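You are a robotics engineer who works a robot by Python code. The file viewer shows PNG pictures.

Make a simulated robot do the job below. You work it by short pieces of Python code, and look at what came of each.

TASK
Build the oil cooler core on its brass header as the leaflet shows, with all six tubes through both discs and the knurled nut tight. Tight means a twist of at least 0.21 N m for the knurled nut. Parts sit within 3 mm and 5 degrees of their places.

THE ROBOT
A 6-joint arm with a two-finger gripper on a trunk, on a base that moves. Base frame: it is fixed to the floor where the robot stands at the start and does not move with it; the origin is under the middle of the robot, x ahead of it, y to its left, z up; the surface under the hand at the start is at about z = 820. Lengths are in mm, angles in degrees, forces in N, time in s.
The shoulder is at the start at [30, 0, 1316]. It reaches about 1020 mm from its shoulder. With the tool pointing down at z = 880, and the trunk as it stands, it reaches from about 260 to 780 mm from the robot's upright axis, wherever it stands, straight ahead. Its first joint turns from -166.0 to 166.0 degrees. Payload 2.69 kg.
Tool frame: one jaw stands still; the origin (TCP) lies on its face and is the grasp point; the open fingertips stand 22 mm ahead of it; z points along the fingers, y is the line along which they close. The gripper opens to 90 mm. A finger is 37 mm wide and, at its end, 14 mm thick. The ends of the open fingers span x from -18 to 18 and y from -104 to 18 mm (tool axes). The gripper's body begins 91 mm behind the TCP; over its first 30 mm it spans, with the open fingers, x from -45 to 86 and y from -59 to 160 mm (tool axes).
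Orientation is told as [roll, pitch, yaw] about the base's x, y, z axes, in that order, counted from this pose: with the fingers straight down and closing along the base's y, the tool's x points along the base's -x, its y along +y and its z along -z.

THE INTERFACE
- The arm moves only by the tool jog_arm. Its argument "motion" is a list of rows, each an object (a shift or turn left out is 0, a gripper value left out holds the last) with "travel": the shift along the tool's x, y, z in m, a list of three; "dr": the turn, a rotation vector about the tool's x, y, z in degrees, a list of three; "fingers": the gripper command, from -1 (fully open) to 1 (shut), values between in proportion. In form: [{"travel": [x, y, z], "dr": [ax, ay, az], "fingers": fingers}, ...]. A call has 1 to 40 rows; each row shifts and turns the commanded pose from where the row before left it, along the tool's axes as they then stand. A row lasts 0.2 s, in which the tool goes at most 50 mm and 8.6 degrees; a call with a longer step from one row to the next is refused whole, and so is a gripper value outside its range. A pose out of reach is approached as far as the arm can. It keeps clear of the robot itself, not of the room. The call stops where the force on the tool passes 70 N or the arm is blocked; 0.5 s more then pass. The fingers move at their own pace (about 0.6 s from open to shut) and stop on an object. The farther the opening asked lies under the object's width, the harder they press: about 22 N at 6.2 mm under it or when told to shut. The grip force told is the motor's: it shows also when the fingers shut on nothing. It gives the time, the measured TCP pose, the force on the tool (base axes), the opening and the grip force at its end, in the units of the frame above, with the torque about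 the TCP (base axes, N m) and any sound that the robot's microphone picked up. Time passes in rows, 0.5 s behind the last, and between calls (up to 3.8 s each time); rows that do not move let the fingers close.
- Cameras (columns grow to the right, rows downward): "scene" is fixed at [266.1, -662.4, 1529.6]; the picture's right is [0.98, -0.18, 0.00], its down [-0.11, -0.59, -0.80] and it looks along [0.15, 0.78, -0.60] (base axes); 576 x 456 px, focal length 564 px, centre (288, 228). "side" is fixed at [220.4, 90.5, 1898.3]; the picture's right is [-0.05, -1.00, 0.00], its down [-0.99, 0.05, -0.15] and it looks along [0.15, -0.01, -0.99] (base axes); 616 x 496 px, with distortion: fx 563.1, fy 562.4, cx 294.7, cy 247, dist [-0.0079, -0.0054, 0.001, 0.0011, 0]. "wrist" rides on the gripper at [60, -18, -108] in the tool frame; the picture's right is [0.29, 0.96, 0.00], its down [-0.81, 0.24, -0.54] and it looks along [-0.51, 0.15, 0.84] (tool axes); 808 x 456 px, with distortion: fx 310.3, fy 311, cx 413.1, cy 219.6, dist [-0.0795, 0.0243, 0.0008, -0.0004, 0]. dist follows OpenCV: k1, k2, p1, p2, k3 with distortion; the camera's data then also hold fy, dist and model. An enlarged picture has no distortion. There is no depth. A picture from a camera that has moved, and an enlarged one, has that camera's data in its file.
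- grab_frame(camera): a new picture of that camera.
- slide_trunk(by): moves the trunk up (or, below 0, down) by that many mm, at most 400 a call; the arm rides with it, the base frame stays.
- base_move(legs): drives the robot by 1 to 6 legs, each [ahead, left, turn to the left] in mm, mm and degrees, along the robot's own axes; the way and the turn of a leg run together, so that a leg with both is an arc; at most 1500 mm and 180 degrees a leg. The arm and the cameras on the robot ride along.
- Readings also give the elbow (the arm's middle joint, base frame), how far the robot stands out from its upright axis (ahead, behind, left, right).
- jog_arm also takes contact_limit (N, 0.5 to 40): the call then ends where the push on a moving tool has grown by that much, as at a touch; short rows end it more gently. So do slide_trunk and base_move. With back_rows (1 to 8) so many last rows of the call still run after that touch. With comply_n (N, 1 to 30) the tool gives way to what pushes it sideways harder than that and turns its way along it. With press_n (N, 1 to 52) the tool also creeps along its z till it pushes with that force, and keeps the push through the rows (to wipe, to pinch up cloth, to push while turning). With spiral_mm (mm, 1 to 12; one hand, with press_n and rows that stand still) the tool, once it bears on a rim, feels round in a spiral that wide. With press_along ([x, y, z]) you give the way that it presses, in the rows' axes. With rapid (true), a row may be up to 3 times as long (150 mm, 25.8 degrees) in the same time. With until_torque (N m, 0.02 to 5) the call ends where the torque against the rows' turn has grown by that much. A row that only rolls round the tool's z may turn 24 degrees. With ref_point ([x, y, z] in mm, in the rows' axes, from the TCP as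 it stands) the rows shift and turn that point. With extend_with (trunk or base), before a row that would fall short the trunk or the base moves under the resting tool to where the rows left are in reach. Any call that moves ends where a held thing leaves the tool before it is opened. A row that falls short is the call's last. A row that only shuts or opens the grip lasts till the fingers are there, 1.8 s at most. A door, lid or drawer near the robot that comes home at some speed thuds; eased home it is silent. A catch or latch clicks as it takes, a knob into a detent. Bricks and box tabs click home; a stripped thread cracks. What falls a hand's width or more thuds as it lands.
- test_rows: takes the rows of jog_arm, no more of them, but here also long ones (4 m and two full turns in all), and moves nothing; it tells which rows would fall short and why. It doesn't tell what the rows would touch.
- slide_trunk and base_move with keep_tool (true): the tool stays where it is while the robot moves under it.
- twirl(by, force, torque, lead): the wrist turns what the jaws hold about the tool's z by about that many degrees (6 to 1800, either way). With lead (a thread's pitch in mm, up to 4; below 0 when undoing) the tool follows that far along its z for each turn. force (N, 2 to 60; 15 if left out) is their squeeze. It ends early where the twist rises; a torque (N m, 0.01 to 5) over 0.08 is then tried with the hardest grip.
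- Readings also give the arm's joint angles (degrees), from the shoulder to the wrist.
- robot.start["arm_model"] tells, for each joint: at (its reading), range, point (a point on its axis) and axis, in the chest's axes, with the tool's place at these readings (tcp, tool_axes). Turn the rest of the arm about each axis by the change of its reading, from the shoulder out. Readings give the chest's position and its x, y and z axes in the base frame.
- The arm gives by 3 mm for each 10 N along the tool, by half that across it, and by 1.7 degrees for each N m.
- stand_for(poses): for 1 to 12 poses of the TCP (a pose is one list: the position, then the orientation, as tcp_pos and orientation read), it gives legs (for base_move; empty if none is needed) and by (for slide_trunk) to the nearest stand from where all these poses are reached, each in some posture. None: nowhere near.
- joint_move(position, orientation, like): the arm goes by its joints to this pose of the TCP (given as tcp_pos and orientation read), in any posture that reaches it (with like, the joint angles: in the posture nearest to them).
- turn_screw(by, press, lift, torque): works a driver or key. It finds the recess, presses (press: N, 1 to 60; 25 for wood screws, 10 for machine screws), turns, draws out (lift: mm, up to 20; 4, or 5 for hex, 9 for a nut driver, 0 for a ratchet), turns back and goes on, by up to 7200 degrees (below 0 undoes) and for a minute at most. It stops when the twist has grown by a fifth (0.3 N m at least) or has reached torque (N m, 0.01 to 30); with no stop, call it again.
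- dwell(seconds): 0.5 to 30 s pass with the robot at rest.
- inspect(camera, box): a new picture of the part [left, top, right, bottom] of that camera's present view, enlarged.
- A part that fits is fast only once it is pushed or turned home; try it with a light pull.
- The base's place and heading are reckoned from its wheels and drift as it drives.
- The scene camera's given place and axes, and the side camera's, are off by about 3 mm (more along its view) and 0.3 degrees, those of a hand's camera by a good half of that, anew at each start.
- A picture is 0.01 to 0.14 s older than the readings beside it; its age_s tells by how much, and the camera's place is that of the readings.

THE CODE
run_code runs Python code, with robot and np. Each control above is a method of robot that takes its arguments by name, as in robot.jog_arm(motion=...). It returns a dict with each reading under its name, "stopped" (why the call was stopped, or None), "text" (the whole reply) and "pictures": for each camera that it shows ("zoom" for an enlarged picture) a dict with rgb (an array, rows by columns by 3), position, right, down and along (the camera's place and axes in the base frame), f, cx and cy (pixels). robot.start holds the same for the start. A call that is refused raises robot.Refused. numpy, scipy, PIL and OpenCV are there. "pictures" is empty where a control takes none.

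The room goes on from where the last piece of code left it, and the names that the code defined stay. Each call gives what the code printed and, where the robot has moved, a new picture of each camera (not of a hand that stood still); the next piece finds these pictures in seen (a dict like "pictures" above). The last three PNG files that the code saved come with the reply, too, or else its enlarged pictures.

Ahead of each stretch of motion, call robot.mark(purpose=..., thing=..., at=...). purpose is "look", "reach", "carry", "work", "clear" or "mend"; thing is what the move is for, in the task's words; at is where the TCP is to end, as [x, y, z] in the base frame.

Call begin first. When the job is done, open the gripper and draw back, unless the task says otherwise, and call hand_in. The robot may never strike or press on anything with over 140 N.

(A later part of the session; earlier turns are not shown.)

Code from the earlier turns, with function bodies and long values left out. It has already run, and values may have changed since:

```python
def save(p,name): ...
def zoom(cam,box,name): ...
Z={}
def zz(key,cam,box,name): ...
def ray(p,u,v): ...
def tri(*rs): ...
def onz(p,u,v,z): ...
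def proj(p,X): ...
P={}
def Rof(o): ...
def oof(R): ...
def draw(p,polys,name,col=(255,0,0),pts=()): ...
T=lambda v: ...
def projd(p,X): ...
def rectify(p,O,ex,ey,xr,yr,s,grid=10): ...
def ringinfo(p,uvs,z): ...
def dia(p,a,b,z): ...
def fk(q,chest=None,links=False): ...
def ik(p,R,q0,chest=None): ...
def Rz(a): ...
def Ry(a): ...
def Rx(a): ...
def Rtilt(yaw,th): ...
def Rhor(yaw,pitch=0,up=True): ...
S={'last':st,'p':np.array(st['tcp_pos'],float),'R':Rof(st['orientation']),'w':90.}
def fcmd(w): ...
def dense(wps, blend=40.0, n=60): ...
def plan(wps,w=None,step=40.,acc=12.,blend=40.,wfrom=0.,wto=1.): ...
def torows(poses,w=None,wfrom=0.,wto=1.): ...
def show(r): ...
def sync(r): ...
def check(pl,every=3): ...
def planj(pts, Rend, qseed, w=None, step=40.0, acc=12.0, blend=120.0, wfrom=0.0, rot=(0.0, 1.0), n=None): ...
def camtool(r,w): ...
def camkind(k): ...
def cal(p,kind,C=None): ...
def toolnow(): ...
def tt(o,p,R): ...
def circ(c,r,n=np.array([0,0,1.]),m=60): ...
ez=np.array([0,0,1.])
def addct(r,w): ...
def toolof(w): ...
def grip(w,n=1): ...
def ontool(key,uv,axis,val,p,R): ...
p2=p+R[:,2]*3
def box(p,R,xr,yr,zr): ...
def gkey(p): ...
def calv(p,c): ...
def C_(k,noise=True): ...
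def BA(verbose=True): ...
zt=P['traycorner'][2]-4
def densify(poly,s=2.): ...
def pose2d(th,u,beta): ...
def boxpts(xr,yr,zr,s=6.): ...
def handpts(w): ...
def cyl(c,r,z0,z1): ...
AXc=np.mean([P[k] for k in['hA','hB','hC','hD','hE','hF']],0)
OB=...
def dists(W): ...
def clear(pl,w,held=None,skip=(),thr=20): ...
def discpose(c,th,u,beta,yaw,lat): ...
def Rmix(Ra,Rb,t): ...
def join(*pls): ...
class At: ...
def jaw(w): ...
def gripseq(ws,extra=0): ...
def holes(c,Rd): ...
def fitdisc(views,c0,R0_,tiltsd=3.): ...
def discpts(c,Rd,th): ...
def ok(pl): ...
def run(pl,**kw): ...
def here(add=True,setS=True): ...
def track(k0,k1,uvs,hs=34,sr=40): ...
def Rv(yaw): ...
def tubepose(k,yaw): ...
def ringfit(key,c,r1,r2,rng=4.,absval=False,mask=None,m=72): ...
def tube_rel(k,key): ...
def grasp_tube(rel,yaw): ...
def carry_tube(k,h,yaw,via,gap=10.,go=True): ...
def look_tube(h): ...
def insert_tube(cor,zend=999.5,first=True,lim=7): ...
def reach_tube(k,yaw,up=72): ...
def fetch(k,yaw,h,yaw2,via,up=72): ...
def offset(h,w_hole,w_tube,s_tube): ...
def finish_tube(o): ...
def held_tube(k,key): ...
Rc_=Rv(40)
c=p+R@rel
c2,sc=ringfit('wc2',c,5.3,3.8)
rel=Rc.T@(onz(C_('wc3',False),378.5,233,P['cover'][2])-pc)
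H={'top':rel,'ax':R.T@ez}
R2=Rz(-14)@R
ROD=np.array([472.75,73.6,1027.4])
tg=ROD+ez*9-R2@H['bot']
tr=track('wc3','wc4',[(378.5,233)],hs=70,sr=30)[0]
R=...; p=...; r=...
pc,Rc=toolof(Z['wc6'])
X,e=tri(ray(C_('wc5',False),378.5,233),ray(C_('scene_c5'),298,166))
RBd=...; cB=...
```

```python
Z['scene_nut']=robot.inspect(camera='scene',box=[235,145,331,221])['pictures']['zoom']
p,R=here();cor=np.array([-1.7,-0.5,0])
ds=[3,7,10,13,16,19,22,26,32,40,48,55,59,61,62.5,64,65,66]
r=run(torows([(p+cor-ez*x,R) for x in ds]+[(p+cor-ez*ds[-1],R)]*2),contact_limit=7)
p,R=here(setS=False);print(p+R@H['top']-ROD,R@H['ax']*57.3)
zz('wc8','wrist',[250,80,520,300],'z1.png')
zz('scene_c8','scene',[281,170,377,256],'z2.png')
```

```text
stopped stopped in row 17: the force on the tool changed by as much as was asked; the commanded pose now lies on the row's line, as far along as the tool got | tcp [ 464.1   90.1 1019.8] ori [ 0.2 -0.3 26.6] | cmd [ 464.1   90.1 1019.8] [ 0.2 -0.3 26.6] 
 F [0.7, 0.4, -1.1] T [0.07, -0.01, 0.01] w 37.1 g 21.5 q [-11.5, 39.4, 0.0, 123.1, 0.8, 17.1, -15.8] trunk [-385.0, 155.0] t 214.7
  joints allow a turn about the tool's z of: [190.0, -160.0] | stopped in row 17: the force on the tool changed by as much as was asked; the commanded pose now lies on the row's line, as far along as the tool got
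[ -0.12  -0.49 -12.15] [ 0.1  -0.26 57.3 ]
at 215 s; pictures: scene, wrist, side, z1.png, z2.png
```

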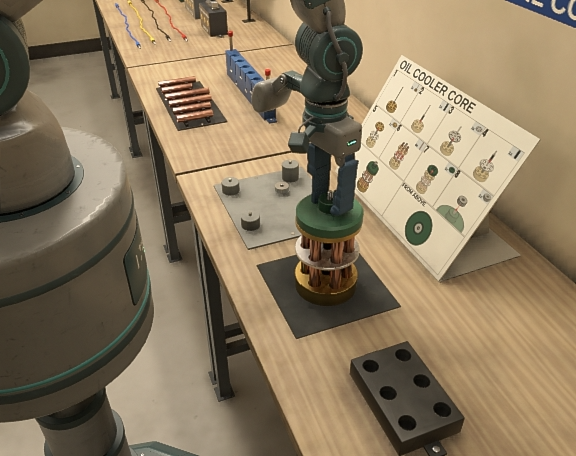

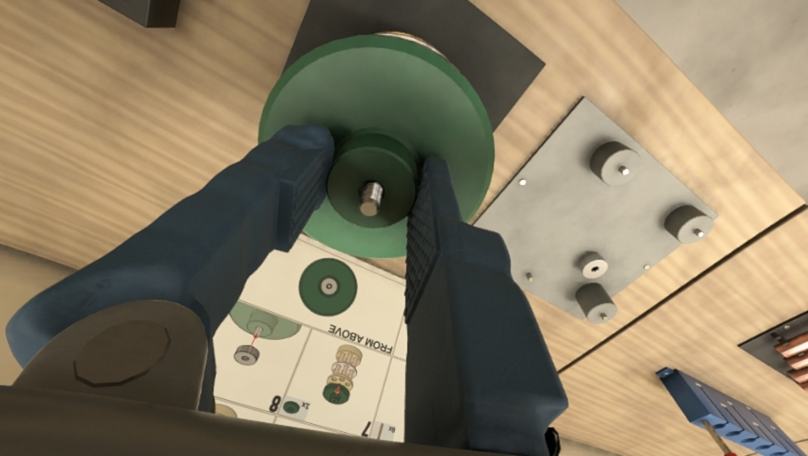

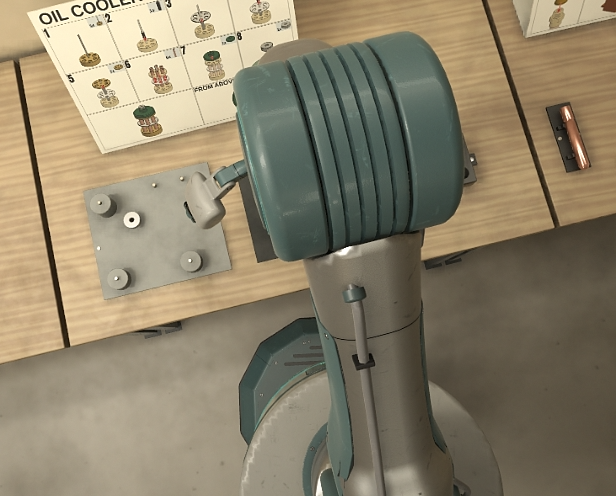

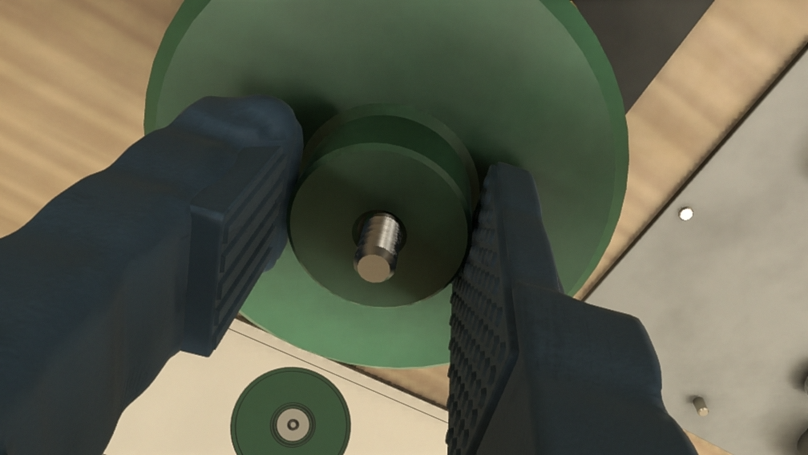

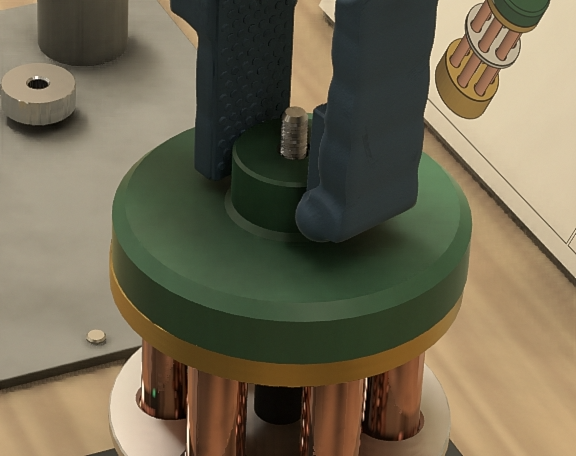

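```python
pc,Rc=toolof(Z['wc5'])
print('bulge end',tt({'wc5':(262,128),'scene_c5':(322,233)},pc,Rc),'fixed tip',tt({'wc5':(497,164),'scene_c5':(211,203)},pc,Rc))
Xn,e=tri(ray(C_('side_nut'),303,260.5),ray(C_('scene_sp'),147,246));print(Xn,e,P['nut'])
OB['coverTop']=cyl(AXc,55.5,974,996);OB['bossTop']=cyl(AXc,19,974,1015.2)
p,R=here()
robot.mark(purpose='clear',thing='green cover',at=(p+R[:,1]*4+ez*10).tolist())
r=run(join(gripseq([46]),torows([(p+R[:,1]*3.5+ez*2,R),(p+R[:,1]*4+ez*10,R)])))
Rn=Rv(62);tgN=P['nut']-Rn@np.array([0,-15,6.3]);pre=tgN+Rn[:,1]*6+ez*26
p,R=here()
pl=plan([(p+ez*42,R,14),(pre+ez*75+np.array([0,-25,0]),Rn,50),(pre,Rn)],step=42,acc=10)
clear(pl,46,thr=20)
robot.mark(purpose='reach',thing='knurled nut',at=tgN.tolist())
print([ (pp-ez*22).round(0) for pp,_ in pl['poses'][:6]])
```

```text
bulge end (array([ 13.79, -44.25,   8.25]), [0.43971744085408826, 0.4397174408540895]) fixed tip (array([14.17,  2.77, 21.89]), [0.5913743711264604, 0.5913743711263268])
[447.69 388.43 842.8 ] [0.04899232752351677, 0.048992327523739124] [447.69 388.02 842.98]
stopped None | tcp [ 461.9   91.3 1028.8] ori [ 0.1 -0.3 26.6] | cmd [ 462.72   92.97 1029.47] [ 0.21 -0.3  26.53] 
 F [0.8, -0.6, -0.6] T [-0.01, 0.01, 0.01] w 46.5 g 0.0 q [-11.9, 38.1, 0.0, 123.4, 0.6, 18.2, -15.2] trunk [-385.0, 155.0] t 216.1
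  joints allow a turn about the tool's z of: [180.0, -160.0]
rows 14 max step 39.8 4.6 near: {('fixed', 'rod'): (17.1, 0), ('fixed', 'coverTop'): (14.9, 0), ('fixed', 'bossTop'): (2.1, 0), ('jaw', 'bossTop'): (10.6, 0), ('jaw', 'rod'): (10.4, 3), ('jaw', 'coverTop'): (19.3, 5), ('fixed', 'nut'): (12.6, 13)}
[array([ 462.,   92., 1016.]), array([ 462.,   92., 1035.]), array([ 460.,  105., 1043.]), array([ 456.,  140., 1028.]), array([ 452.,  176., 1013.]), array([448., 213., 997.])]
at 216 s; pictures: scene, wrist, side
```

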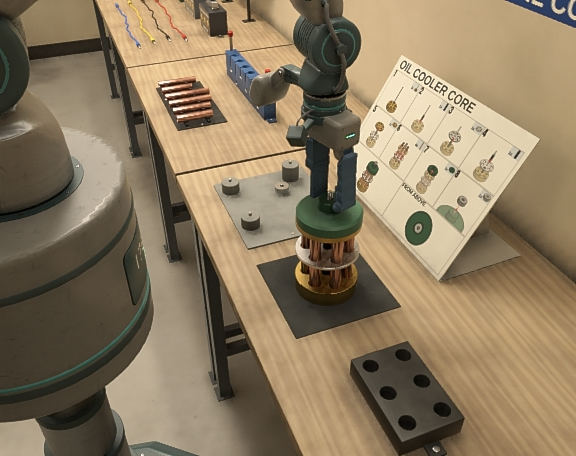

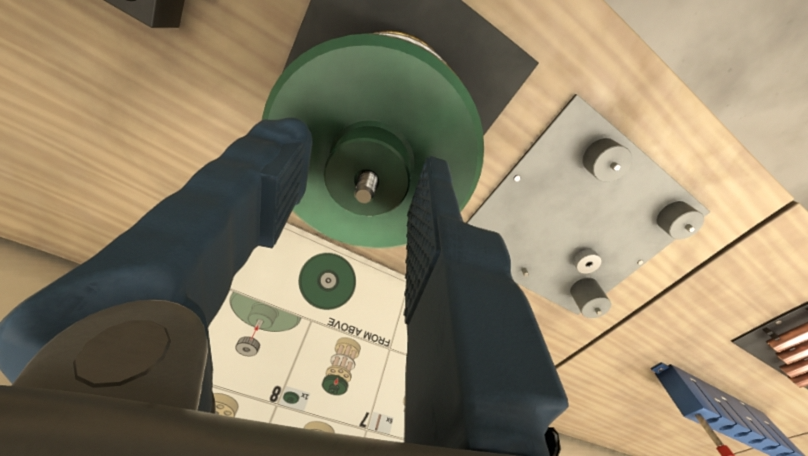

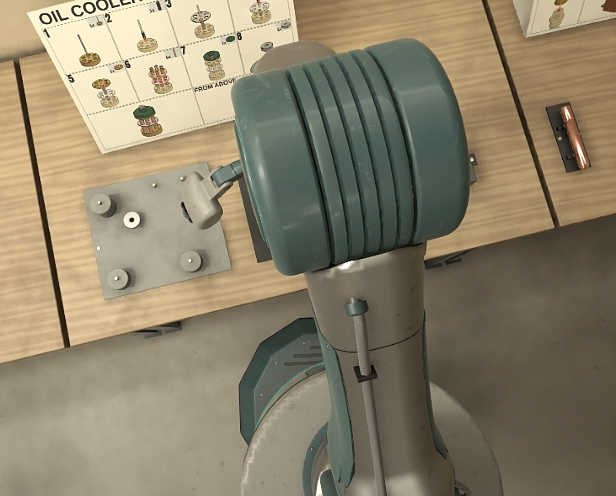

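```python
pl=plan([(p+ez*42,R,14),(p+ez*42+np.array([-6,90,0]),Rmix(R,Rn,.3),45),(pre+ez*70+np.array([0,-20,0]),Rn,45),(pre,Rn)],step=42,acc=10)
clear(pl,46,thr=20)
r=run(pl)
p,R=here(setS=False);print(p-pre,oof(R))
zz('wn','wrist',[270,80,500,270],'z1.png')
draw(C_('wn',False),[circ(P['nut']-ez*h,r_) for h,r_ in((0,5),(0,15),(12,15))],'z1.png')
zz('scene_n','scene',[235,130,331,210],'z2.png')
draw(C_('scene_n'),[circ(P['nut']-ez*h,r_) for h,r_ in((0,15),(12,15))],'z2.png')
```

```text
rows 14 max step 40.8 4.6 near: {('fixed', 'rod'): (17.1, 0), ('fixed', 'coverTop'): (15.0, 0), ('fixed', 'bossTop'): (2.1, 0), ('jaw', 'bossTop'): (10.7, 0), ('fixed', 'nut'): (12.6, 13)}
stopped None | tcp [432.4 400.7 873.8] ori [-0.3 -0.2 61.5] | cmd [429.15 397.88 875.28] [ 0.  0. 62.] 
 F [0.2, -0.4, 0.4] T [-0.01, -0.03, -0.04] w 46.5 g 0.1 q [-45.0, 65.7, 0.0, 92.3, -0.7, 21.7, -15.8] trunk [-385.0, 155.0] t 219.5
  joints allow a turn about the tool's z of: [190.0, -150.0]
[ 3.17  2.65 -0.61] [-0.27 -0.14 61.51]
at 220 s; pictures: scene, wrist, side, z1.png, z2.png
```

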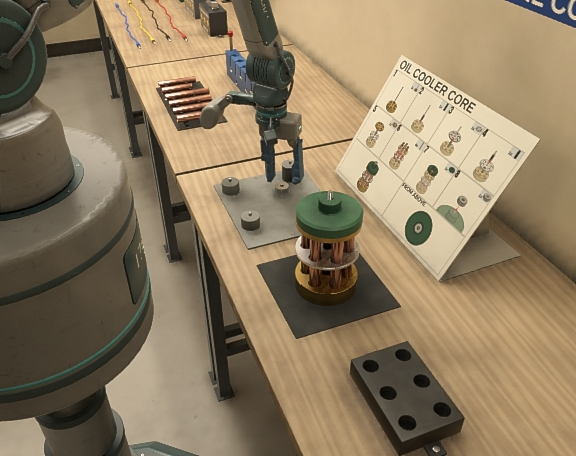

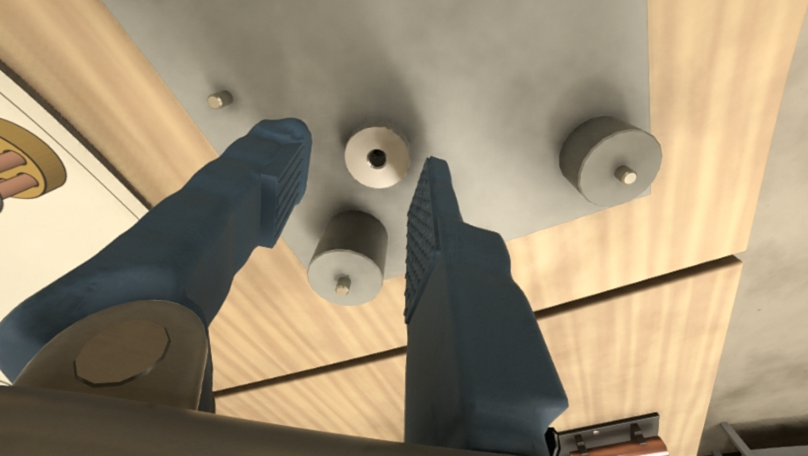

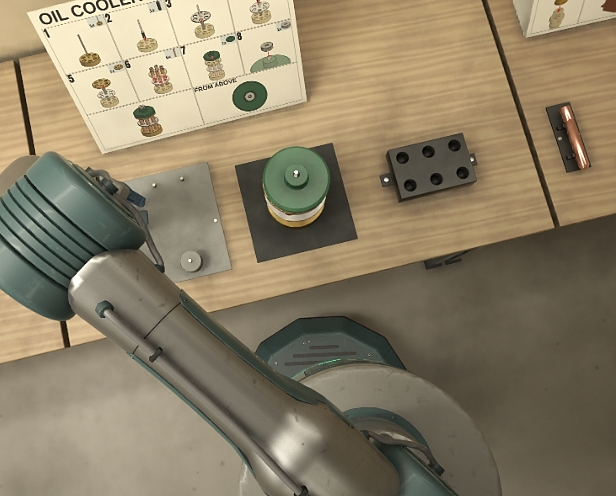

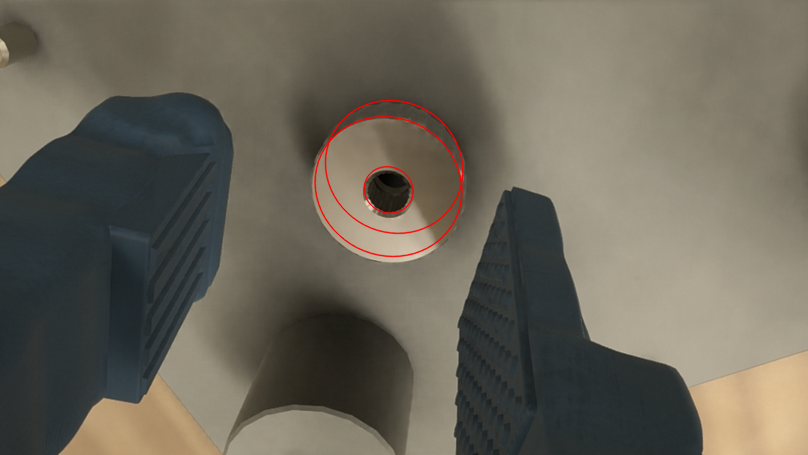

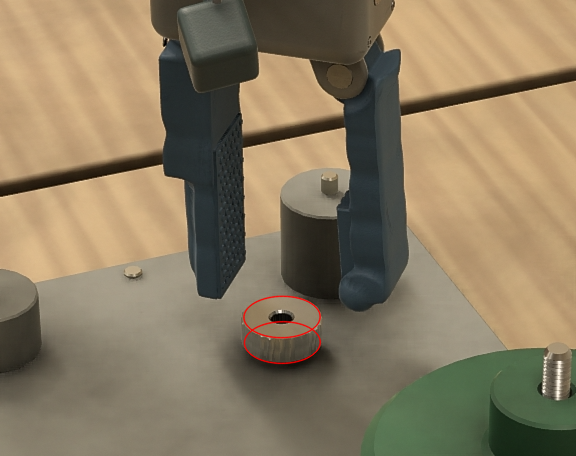

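```python
Z['side_top']=robot.inspect(camera='side',box=[245,140,347,223])['pictures']['zoom']
Z['scene_top']=robot.inspect(camera='scene',box=[281,170,377,256])['pictures']['zoom']
pc,Rc=toolof(Z['wn']);rel=Rc.T@(onz(C_('wn',False),388,193,P['nut'][2])-pc);print(rel)
p,R=here();c=p+R@rel
tg=c-Rn@np.array([0,-15.0,5.3])
r=run(plan([(tg+Rn[:,1]*2.5+ez*8,Rn,6),(tg,Rn)],step=5,acc=2),contact_limit=5)
p,R=here();print(R.T@(c-p))
zz('wn2','wrist',[290,110,470,260],'z1.png');zz('scene_n2','scene',[235,130,331,210],'z2.png')
pc,Rc=toolof(Z['wn2']);c2,sc=ringfit('wn2',np.r_[c[:2],P['nut'][2]],5.8,3.8);rel=Rc.T@(c2-pc);print(rel,sc)
if -17<rel[1]<-13.5 and abs(rel[0])<2.5 and rel[2]<6.8:
    r=run(gripseq([36,0]))
    zz('wn3','wrist',[290,110,470,260],'z1.png');zz('scene_n2','scene',[235,130,331,210],'z2.png')
```

```text
[  2.88 -19.21  32.48]
stopped None | tcp [433.9 395.  847.2] ori [ 0.2  0.2 62.2] | cmd [434.75 395.86 847.57] [ 0.  0. 62.] 
 F [-0.9, -0.2, -0.2] T [-0.01, 0.05, -0.04] w 46.5 g 0.0 q [-44.2, 68.9, 0.0, 90.4, 0.4, 20.7, -18.3] trunk [-385.0, 155.0] t 221.5
  joints allow a turn about the tool's z of: [190.0, -150.0]
[ -1.38 -15.09   5.13]
[  0.22 -15.02   4.65] 60.0
stopped None | tcp [434.3 395.2 847.1] ori [ 0.3  0.3 62.2] | cmd [434.03 394.65 847.47] [ 0.21  0.16 62.14] 
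 F [0.7, 0.7, -0.2] T [-0.02, 0.03, -0.03] w 31.0 g 22.1 q [-44.2, 69.0, 0.0, 90.2, 0.5, 21.0, -18.4] trunk [-385.0, 155.0] t 223.3
  mean force: [-0.15, 0.18, -0.03] | joints allow a turn about the tool's z of: [190.0, -150.0]
at 223 s; pictures: scene, wrist, side, z1.png, z2.png
```

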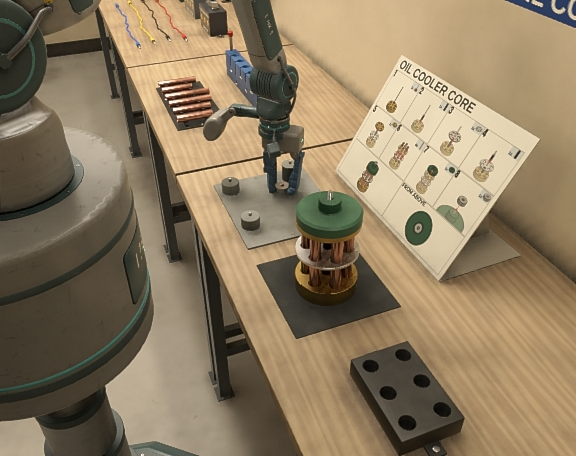

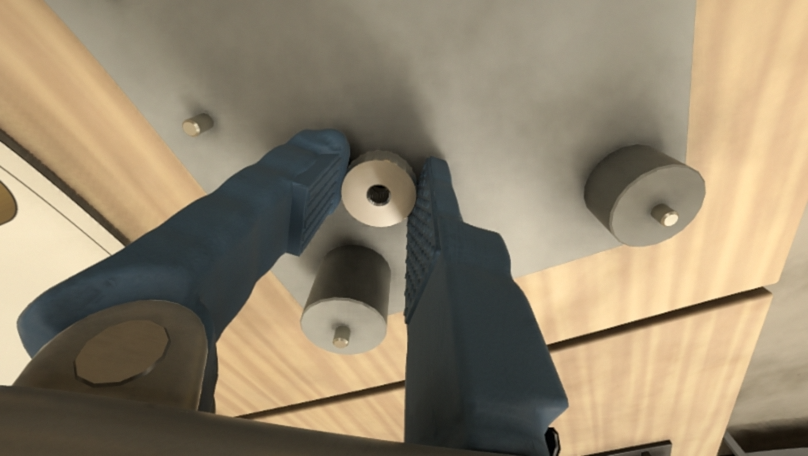

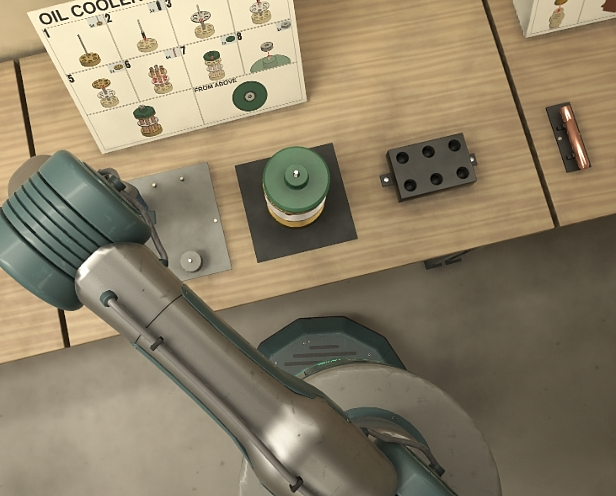

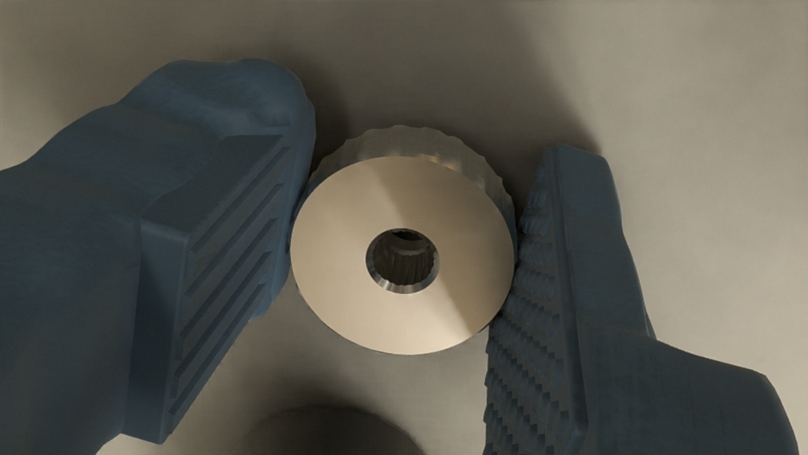

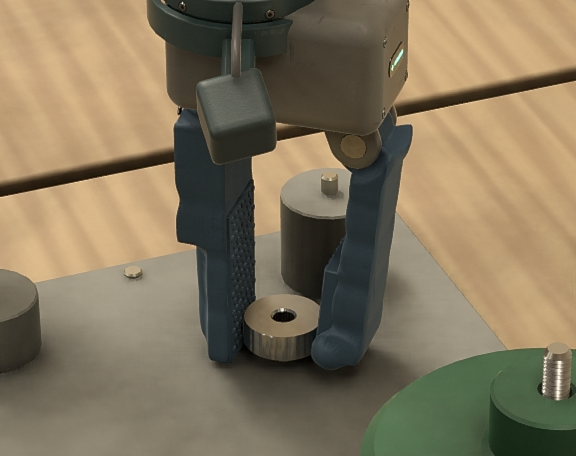

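```python
pc,Rc=toolof(Z['wn3']);rel=Rc.T@(onz(C_('wn3',False),402.5,261,P['nut'][2])-pc);print(rel)
p,R=here();H={'top':rel,'ax':R.T@ez};H['bot']=rel-H['ax']*12
R2=Rv(80)
tg=ROD+ez*7-R2@H['bot']
OB.pop('nut')
pl=plan([(p+ez*60+np.array([0,-5,0]),R,35),(tg+np.array([0,110,22.]),Rmix(R,R2,.8),50),(tg,R2)],step=38,acc=7)
clear(pl,31,circ(H['bot'],15.5))
robot.mark(purpose='carry',thing='knurled nut',at=(tg-ez*9).tolist())
r=run(pl)
p,R=here(setS=False);print(p+R@H['bot']-ROD,R@H['ax']*57.3)
zz('wn4','wrist',[250,40,520,260],'z1.png')
zz('scene_n4','scene',[283,150,379,226],'z2.png')
save(Z['side_top'],'z3.png')
```

```text
[ -1.67 -14.75   5.48]
rows 16 max step 37.9 2.0 near: {('fixed', 'table'): (7.6, 0), ('jaw', 'table'): (13.3, 0), ('held', 'table'): (11.0, 0), ('fixed', 'rod'): (11.2, 15), ('held', 'rod'): (9.3, 14), ('fixed', 'bossTop'): (15.7, 15), ('jaw', 'rod'): (19.8, 15), ('held', 'bossTop'): (19.2, 15)}
stopped None | tcp [ 456.4   74.  1050.8] ori [ 0.   0.  80.4] | cmd [ 457.86   74.46 1051.88] [ 0.  0. 80.] 
 F [0.3, 0.1, -1.4] T [0.0, 0.03, 0.02] w 31.0 g 22.5 q [-9.8, 34.3, 0.0, 125.2, 0.1, 20.3, -70.6] trunk [-385.0, 155.0] t 227.1
  joints allow a turn about the tool's z of: [240.0, -100.0]
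[-1.1   0.01  6.53] [-0.35 -0.3  57.3 ]
at 227 s; pictures: scene, wrist, side, z1.png, z2.png, z3.png
```

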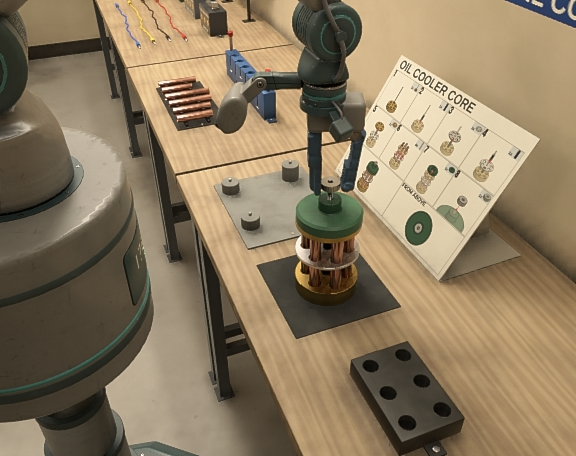

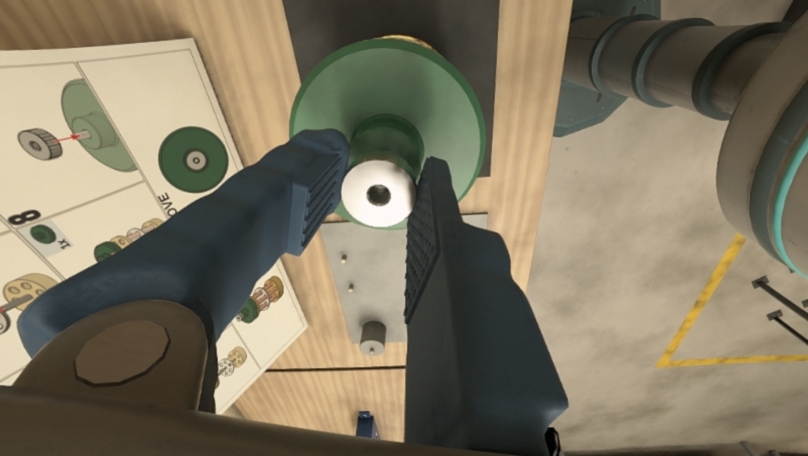

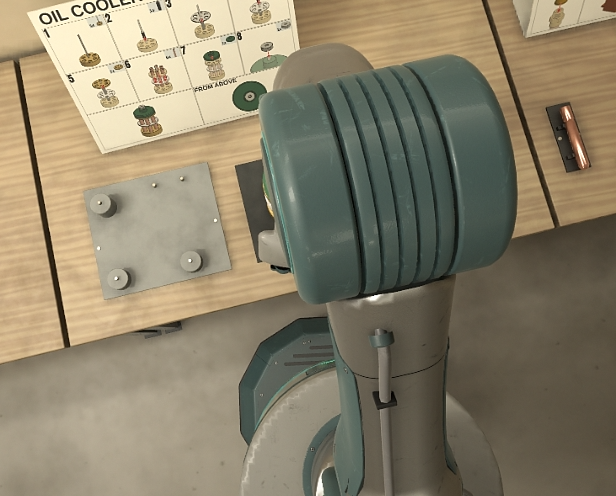

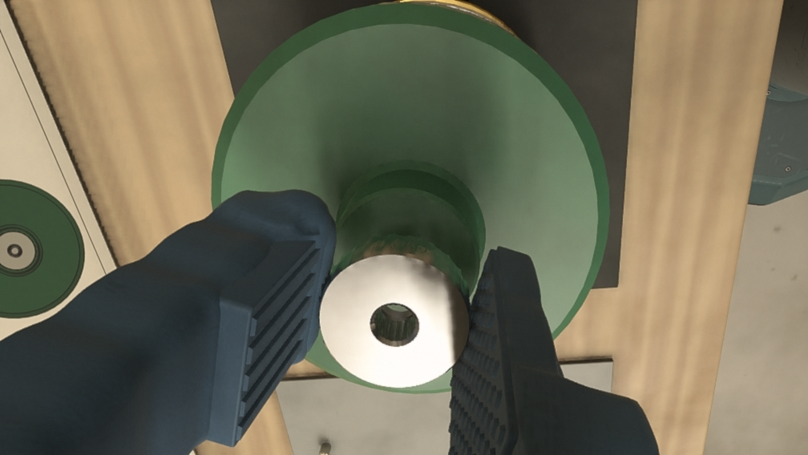

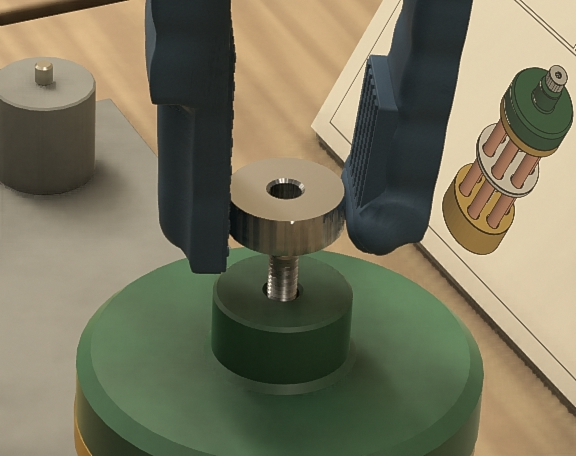

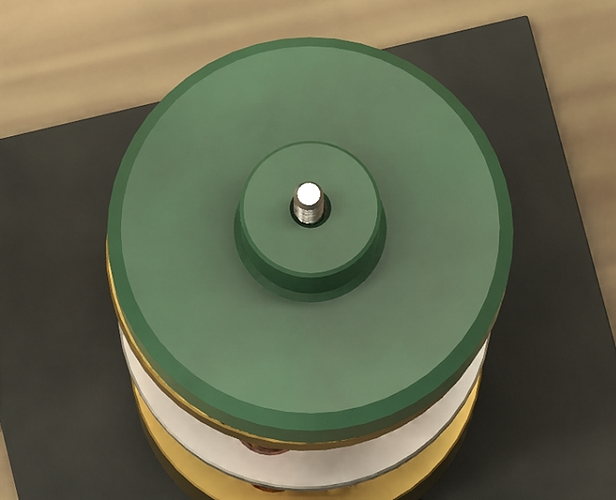

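```python
cc=onz(C_('side_top'),311,208,1015.0);print('cover centre - rod',cc-ROD)
cw,sc=ringfit('wn4',np.r_[cc[:2],995.3],51.4,52.8,mask=lambda A:(proj(C_('wn4',False),A)[:,1]<185)|((proj(C_('wn4',False),A)[:,0]>560)));d=cw-np.r_[cc[:2],995.3];print('cam shift',d,sc)
cam=C_('wn4',False);cam['position']=cam['position']-d
X,e=tri(ray(cam,394.5,325),ray(C_('scene_n4'),286.5,188.5));print('nut top - rod',X-ROD,e)
X2,e=tri(ray(C_('wn4',False),394.5,325),ray(C_('scene_n4'),286.5,188.5));print('raw',X2-ROD,e)
draw(cam,[circ(np.r_[cc[:2],z],r_) for z,r_ in((995.3,52),(992,55.5),(1015,17.7))]+[circ(X,15.3)],'z1.png')
draw(C_('scene_n4'),[circ(np.r_[cc[:2],z],r_) for z,r_ in((995.3,52),(1015,17.7))]+[circ(X,15.3),circ(X-ez*12,15.3)],'z2.png')
```

```text
cover centre - rod [ -0.39  -0.71 -12.4 ]
cam shift [-0.02  0.96  0.  ] 35.66167328439486
nut top - rod [-0.71 -1.28 20.  ] [0.21969512418565507, 0.21969512418551085]
raw [-0.52  0.04 19.2 ] [0.39597118481077664, 0.3959711848107939]
at 227 s; pictures: z1.png, z2.png
```

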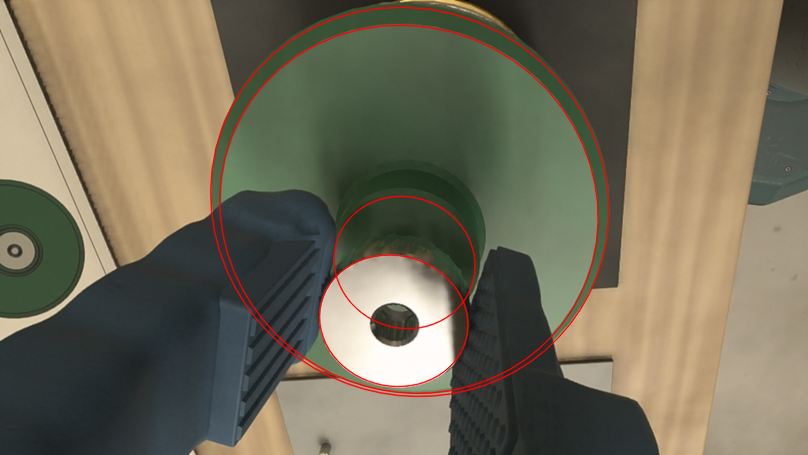

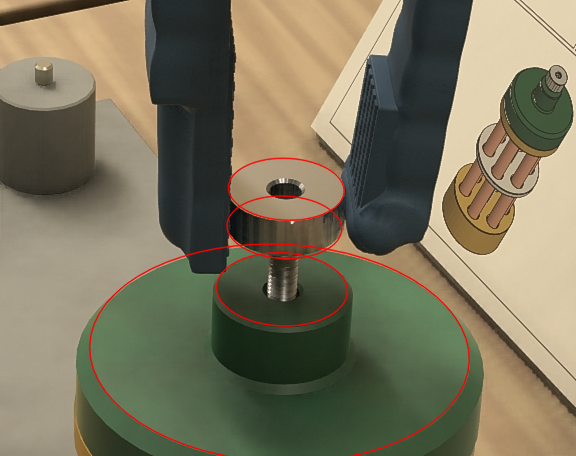

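```python
p,R=here();cor=np.array([0.5,0.8,0]);pn0=p.copy()
ds=[2,4,6,7.5,8.5,9.5,10.5,11.5,12.5,13.5]
r=run(torows([(p+cor-ez*x,R) for x in ds]+[(p+cor-ez*ds[-1],R)]*2),contact_limit=4)
p,R=here(setS=False);print(p-pn0,oof(R))
zz('wn5','wrist',[290,110,470,260],'z1.png')
zz('scene_n5','scene',[283,150,379,226],'z2.png')
```

```text
stopped stopped in row 9: the force on the tool changed by as much as was asked; the commanded pose now lies on the row's line, as far along as the tool got | tcp [ 456.8   75.2 1040.7] ori [ 0.3  0.  80.3] | cmd [ 456.8   75.2 1040.7] [ 0.3  0.  80.3] 
 F [-1.8, 0.9, 1.9] T [0.04, 0.08, 0.01] w 31.0 g 21.8 q [-9.8, 36.0, 0.0, 124.8, 0.4, 19.2, -70.9] trunk [-385.0, 155.0] t 229.4
  joints allow a turn about the tool's z of: [240.0, -100.0] | stopped in row 9: the force on the tool changed by as much as was asked; the commanded pose now lies on the row's line, as far along as the tool got
[  0.14   0.24 -10.47] [ 0.25 -0.09 80.31]
at 229 s; pictures: scene, wrist, side, z1.png, z2.png
```

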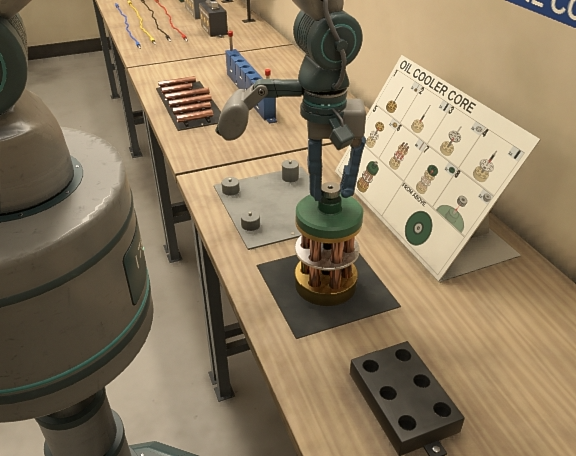

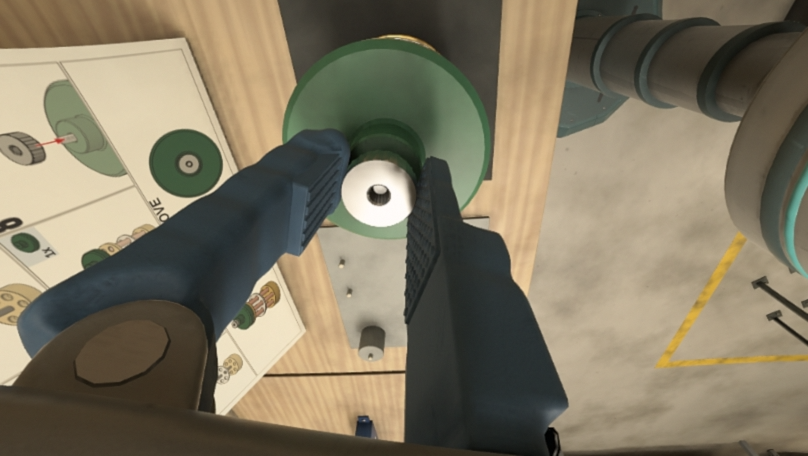

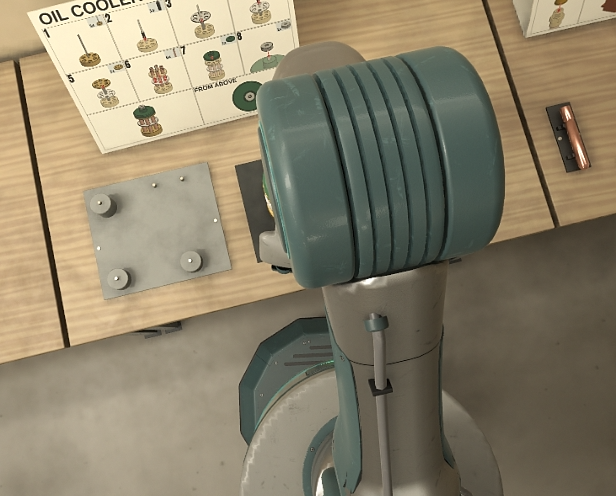

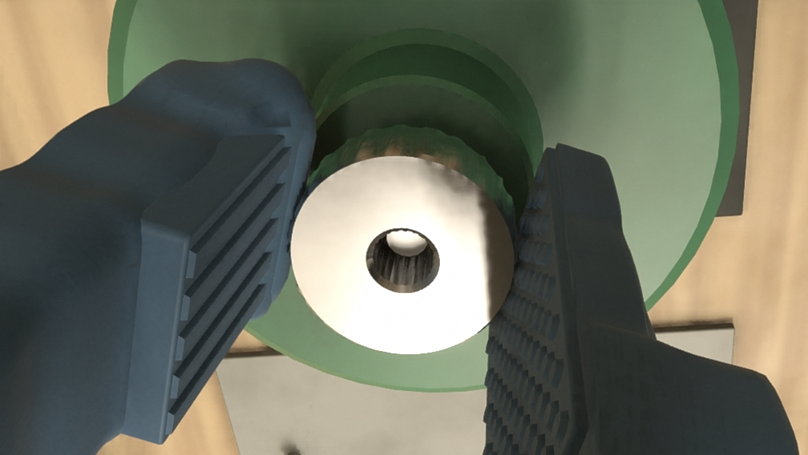

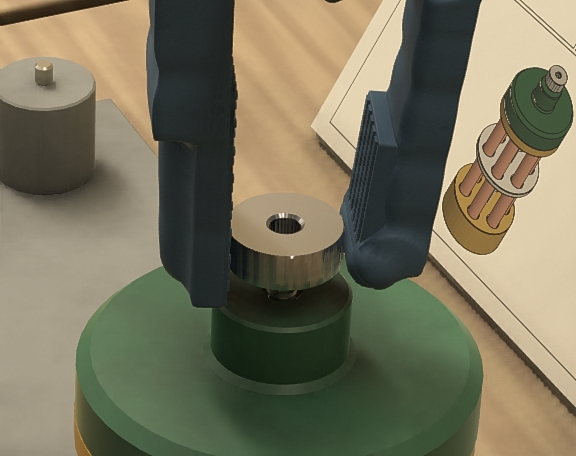

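```python
def nut_z(key,uv):
    o,d=ray(C_(key),*uv);t=((ROD[:2]-o[:2])@d[:2])/(d[:2]@d[:2]);return o+d*t-ROD
print(nut_z('scene_n5',286,223.5))
p,R=here()
robot.mark(purpose='work',thing='knurled nut',at=[488.,74.,1039.])
def turn(angles,dz,ref,w=None,**kw):
    tot=float(np.sum(np.abs(angles)))
    rows=[{'travel':[0,0,dz*abs(a)/tot/1000],'dr':[0,0,float(a)]} for a in angles]
    if w is not None: rows[0]['fingers']=fcmd(w)
    r=robot.jog_arm(motion=rows,ref_point=list(map(float,ref)),**kw);S['last']=r;sync(r);show(r);return r
r=turn([4]+[8.4]*26+[4,0,0,0],1.2,[-1.3,-15.4,0],until_torque=0.16)
p2,R2=here(setS=False);print(p2+R2@np.array([-1.3,-15.4,0])-(p+R@np.array([-1.3,-15.4,0])))
zz('wn6','wrist',[290,110,470,260],'z1.png')
zz('scene_n6','scene',[283,150,379,226],'z2.png')
```

```text
Traceback (most recent call last):
  File "code90", line 3, in <module>
    print(nut_z('scene_n5',286,223.5))
          ~~~~~^^^^^^^^^^^^^^^^^^^^^^
TypeError: nut_z() takes 2 positional arguments but 3 were given
at 229 s; pictures: none, as the robot has not moved
```

```python
print(nut_z('scene_n5',(286,223.5)))
p,R=here()
robot.mark(purpose='work',thing='knurled nut',at=[482.,61.,1039.])
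def turn(angles,dz,ref,w=None,**kw):
    tot=float(np.sum(np.abs(angles)))
    rows=[{'travel':[0,0,dz*abs(a)/tot/1000],'dr':[0,0,float(a)]} for a in angles]
    if w is not None: rows[0]['fingers']=fcmd(w)
    r=robot.jog_arm(motion=rows,ref_point=list(map(float,ref)),**kw);S['last']=r;sync(r);show(r);return r
r=turn([4]+[8.4]*26+[4,0,0,0],1.2,[-1.3,-15.4,0],until_torque=0.16)
p2,R2=here(setS=False);print(p2+R2@np.array([-1.3,-15.4,0])-(p+R@np.array([-1.3,-15.4,0])))
zz('wn6','wrist',[290,110,470,260],'z1.png')
zz('scene_n6','scene',[283,150,379,226],'z2.png')
```

```text
[ 0.2  -0.06  8.02]
stopped None | tcp [ 484.    60.6 1041.1] ori [   0.1    0.2 -146.5] | cmd [ 484.    60.6 1041.1] [   0.1    0.2 -146.5] 
 F [-2.6, -0.2, -5.3] T [-0.01, -0.05, 0.11] w 31.0 g 22.0 q [-7.7, 37.4, 0.0, 121.1, 0.1, 21.0, 154.0] trunk [-385.0, 155.0] t 235.7
  mean force: [-2.63, 0.32, -5.1] | joints allow a turn about the tool's z of: [20.0, -320.0]
[ 0.74  0.42 -0.13]
at 236 s; pictures: scene, wrist, side, z1.png, z2.png
```

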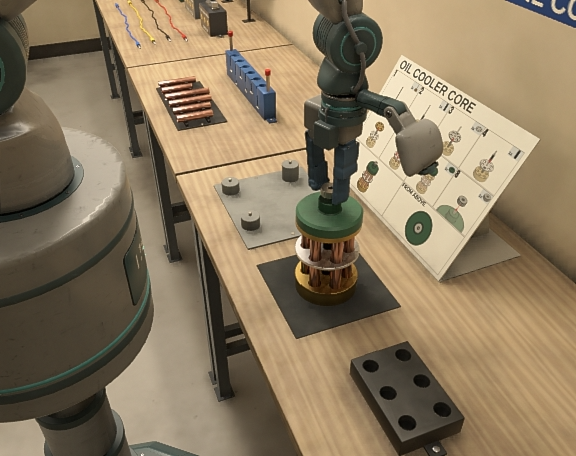

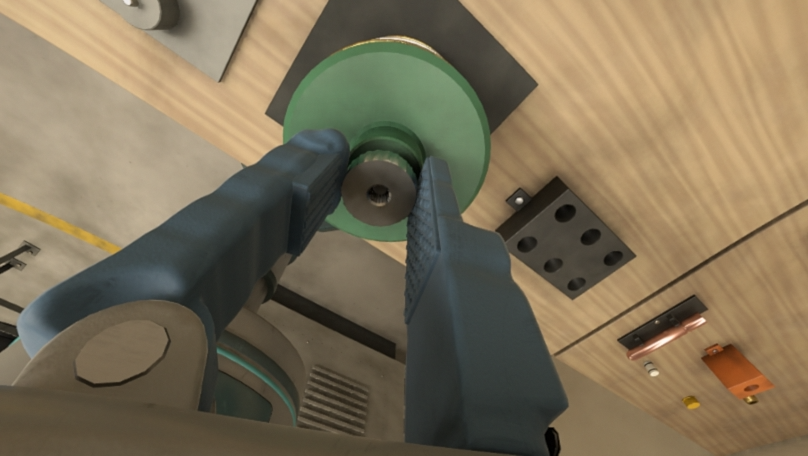

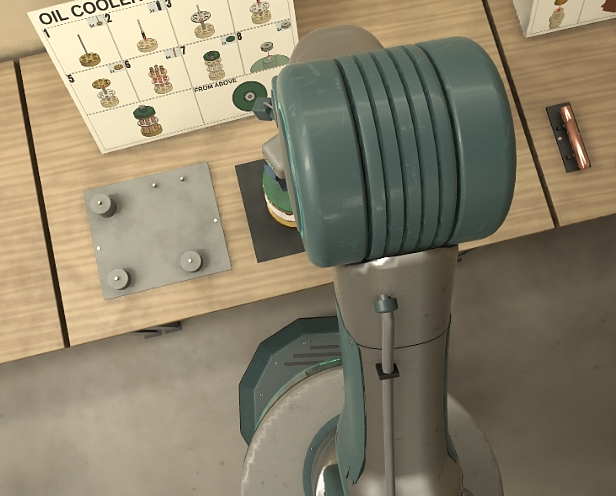

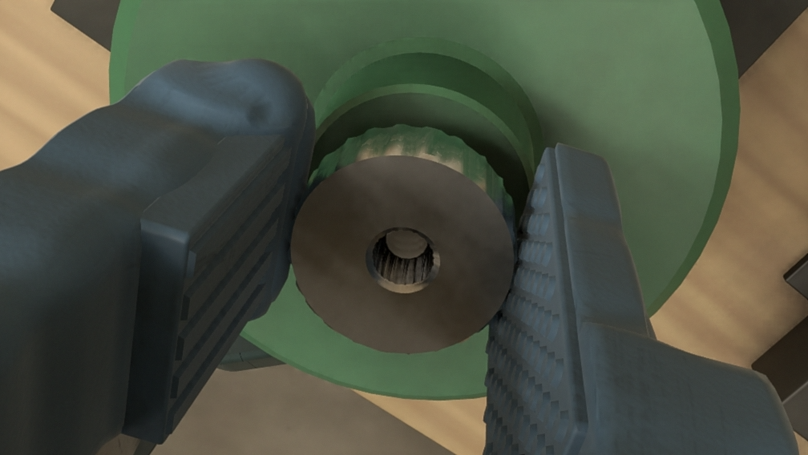

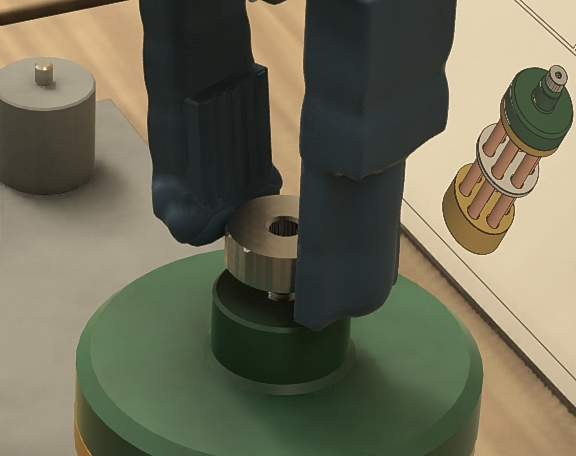

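```python
NZ={'top':ROD[2]+nut_z('scene_n6',(283,226.5))[2]};print(NZ)
def rollrows(angles,ref,dz=0.):
    tot=float(np.sum(np.abs(angles)));ref=np.array(ref,float)
    return [{'travel':((ref-Rz(a)@ref+np.array([0,0,dz*abs(a)/tot]))/1000).tolist(),'dr':[0,0,float(a)]} for a in angles]
def prof(total,mx=22.):
    n=1
    while True:
        v=np.minimum(mx,mx/2*np.minimum(np.arange(1,n+1),np.arange(n,0,-1)))
        if v.sum()>=abs(total): return list(v/v.sum()*total)
        n+=1
def nut_rel():
    zz('wn','wrist',[290,100,470,260],'z3.png');pc,Rc=toolof(Z['wn'])
    c,sc=ringfit('wn',np.r_[ROD[:2],NZ['top']],14.6,16.0,absval=True);rel=Rc.T@(c-pc)
    draw(C_('wn',False),[circ(c,15.3)],'z3.png');print('nut in tool',rel,'seen-rod',(c-ROD)[:2],round(sc,1));return rel
def regrip(back,ztcp):
    p,R=here();rel=R.T@(ROD-p)
    r=run(join(gripseq([40]),torows([(p+R[:,1]*4.5,R)])))
    r=turn(prof(-back),0,[-0.6,-19.8,0])
    if r['stopped']: return None
    rel=nut_rel();p,R=here()
    k=R.T@(ROD-p);est=np.array([(rel[0]+k[0])/2,rel[1]-0.7,0])
    if abs(est[0])>3.5 or abs(est[1]+19.8)>3.5: print('odd',rel,k);return None
    p2=p+R@(est-np.array([0,-15.5,0]));p2[2]=ztcp
    r=run(join(torows([(p2,R)]),{'rows':[{'travel':[0,0,0]},{'fingers':1}],'poses':[(p2,R)]*2,'w':0}))
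    return r
r=regrip(305,1039.8)
print(nut_rel())
```

```text
{'top': np.float64(1034.422027773055)}
stopped None | tcp [ 484.8   57.1 1040.3] ori [   0.     0.2 -146.5] | cmd [ 485.1    57.88 1040.77] [   0.06    0.28 -146.46] 
 F [-0.5, -0.5, -0.5] T [0.01, 0.01, 0.0] w 39.9 g 0.1 q [-7.2, 37.5, 0.0, 120.7, 0.2, 21.4, 153.5] trunk [-385.0, 155.0] t 237.8
  joints allow a turn about the tool's z of: [20.0, -320.0]
Traceback (most recent call last):
  File "code92", line 26, in <module>
    r=regrip(305,1039.8)
  File "code92", line 18, in regrip
    r=turn(prof(-back),0,[-0.6,-19.8,0])
  File "code91", line 8, in turn
    r=robot.jog_arm(motion=rows,ref_point=list(map(float,ref)),**kw);S['last']=r;sync(r);show(r);return r
Refused: row 1 steps farther than a row can; nothing moved
at 238 s; pictures: scene, wrist, side
```

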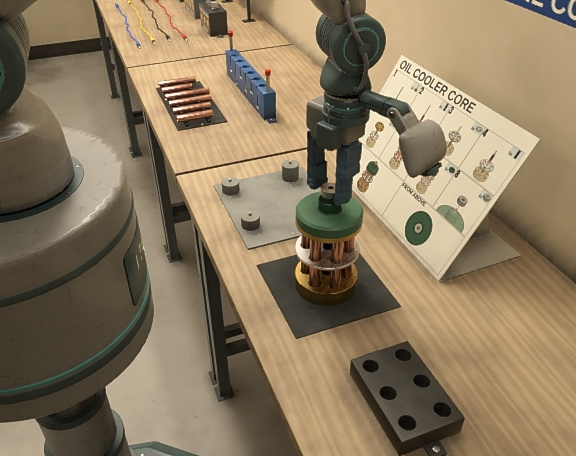

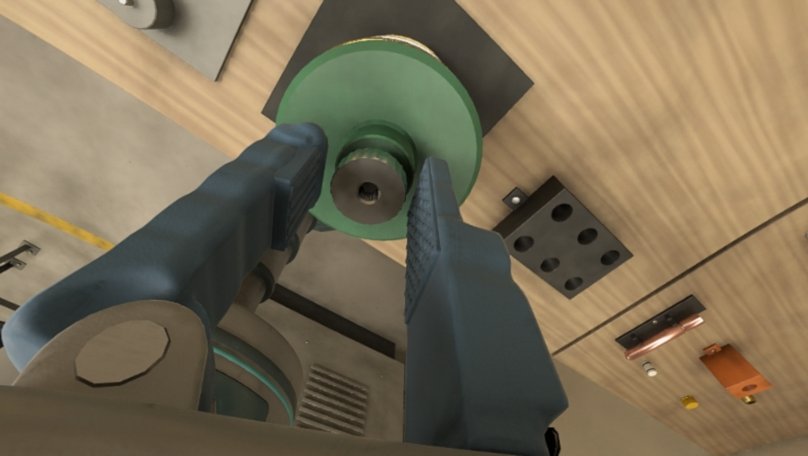

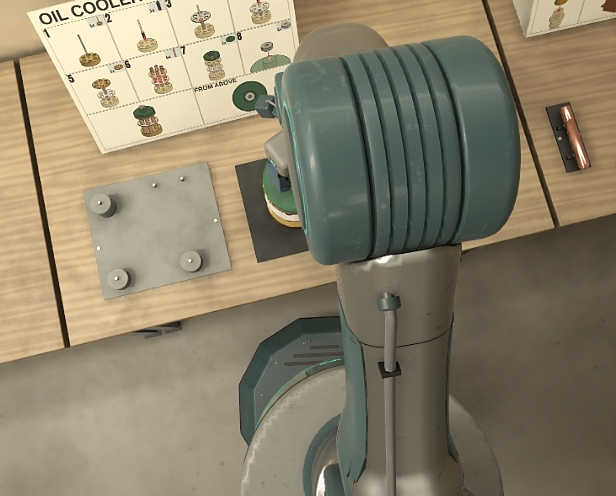

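```python
def nut_est():
    rel=nut_rel();p,R=here();k=R.T@(ROD-p)
    return np.array([(rel[0]+0.5+k[0])/2,rel[1]-0.7,0]),p,R
def letgo():
    p,R=here();return run(join(gripseq([40]),torows([(p+R[:,1]*4.5,R)])))
def back_and_grip(back,ztcp):
    est,p,R=nut_est()
    if abs(est[0])>3.5 or abs(est[1]+19.8)>2.5: print('odd',est);return None
    r=turn(prof(-back,16.),0,est,rapid=True)
    if r['stopped']: return None
    est,p,R=nut_est()
    if abs(est[0])>3.5 or abs(est[1]+19.8)>3.5: print('odd',est);return None
    p2=p+R@(est-np.array([0,-15.5,0]));p2[2]=ztcp
    return run({'rows':torows([(p2,R)])['rows']+[{'travel':[0,0,0]},{'fingers':1}],'poses':[(p2,R)]*3,'w':0})
r=back_and_grip(305,1039.8)
print(nut_rel())
```

```text
nut in tool [ -2.44 -19.36   5.81] seen-rod [-0.7  -1.46] 5.7
stopped None | tcp [ 467.5   54.3 1041.7] ori [  0.    0.1 158.9] | cmd [ 467.5   54.3 1041.7] [  0.    0.1 158.9] 
 F [-0.2, -0.6, 0.1] T [0.01, 0.01, 0.01] w 39.9 g 0.1 q [-7.0, 36.3, 0.0, 123.8, 0.0, 19.6, -151.8] trunk [-385.0, 155.0] t 242.4
  joints allow a turn about the tool's z of: [320.0, -20.0]
nut in tool [ -2.35 -19.17   6.54] seen-rod [ 1.1  -0.54] 9.9
stopped None | tcp [ 467.2   59.6 1039.6] ori [  0.1   0.2 158.6] | cmd [ 467.74   59.25 1039.8 ] [ -0.02   0.07 158.84] 
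 F [1.0, -1.6, 0.2] T [-0.07, 0.0, 0.02] w 30.7 g 21.7 q [-7.8, 36.5, 0.0, 123.8, -0.5, 19.6, -150.3] trunk [-385.0, 155.0] t 243.6
  mean force: [-0.3, -0.97, 0.54] | joints allow a turn about the tool's z of: [320.0, -20.0]
nut in tool [ -0.46 -14.51   6.3 ] seen-rod [-1.   -0.54] 8.7
[ -0.46 -14.51   6.3 ]
at 244 s; pictures: scene, wrist, side, z3.png
```

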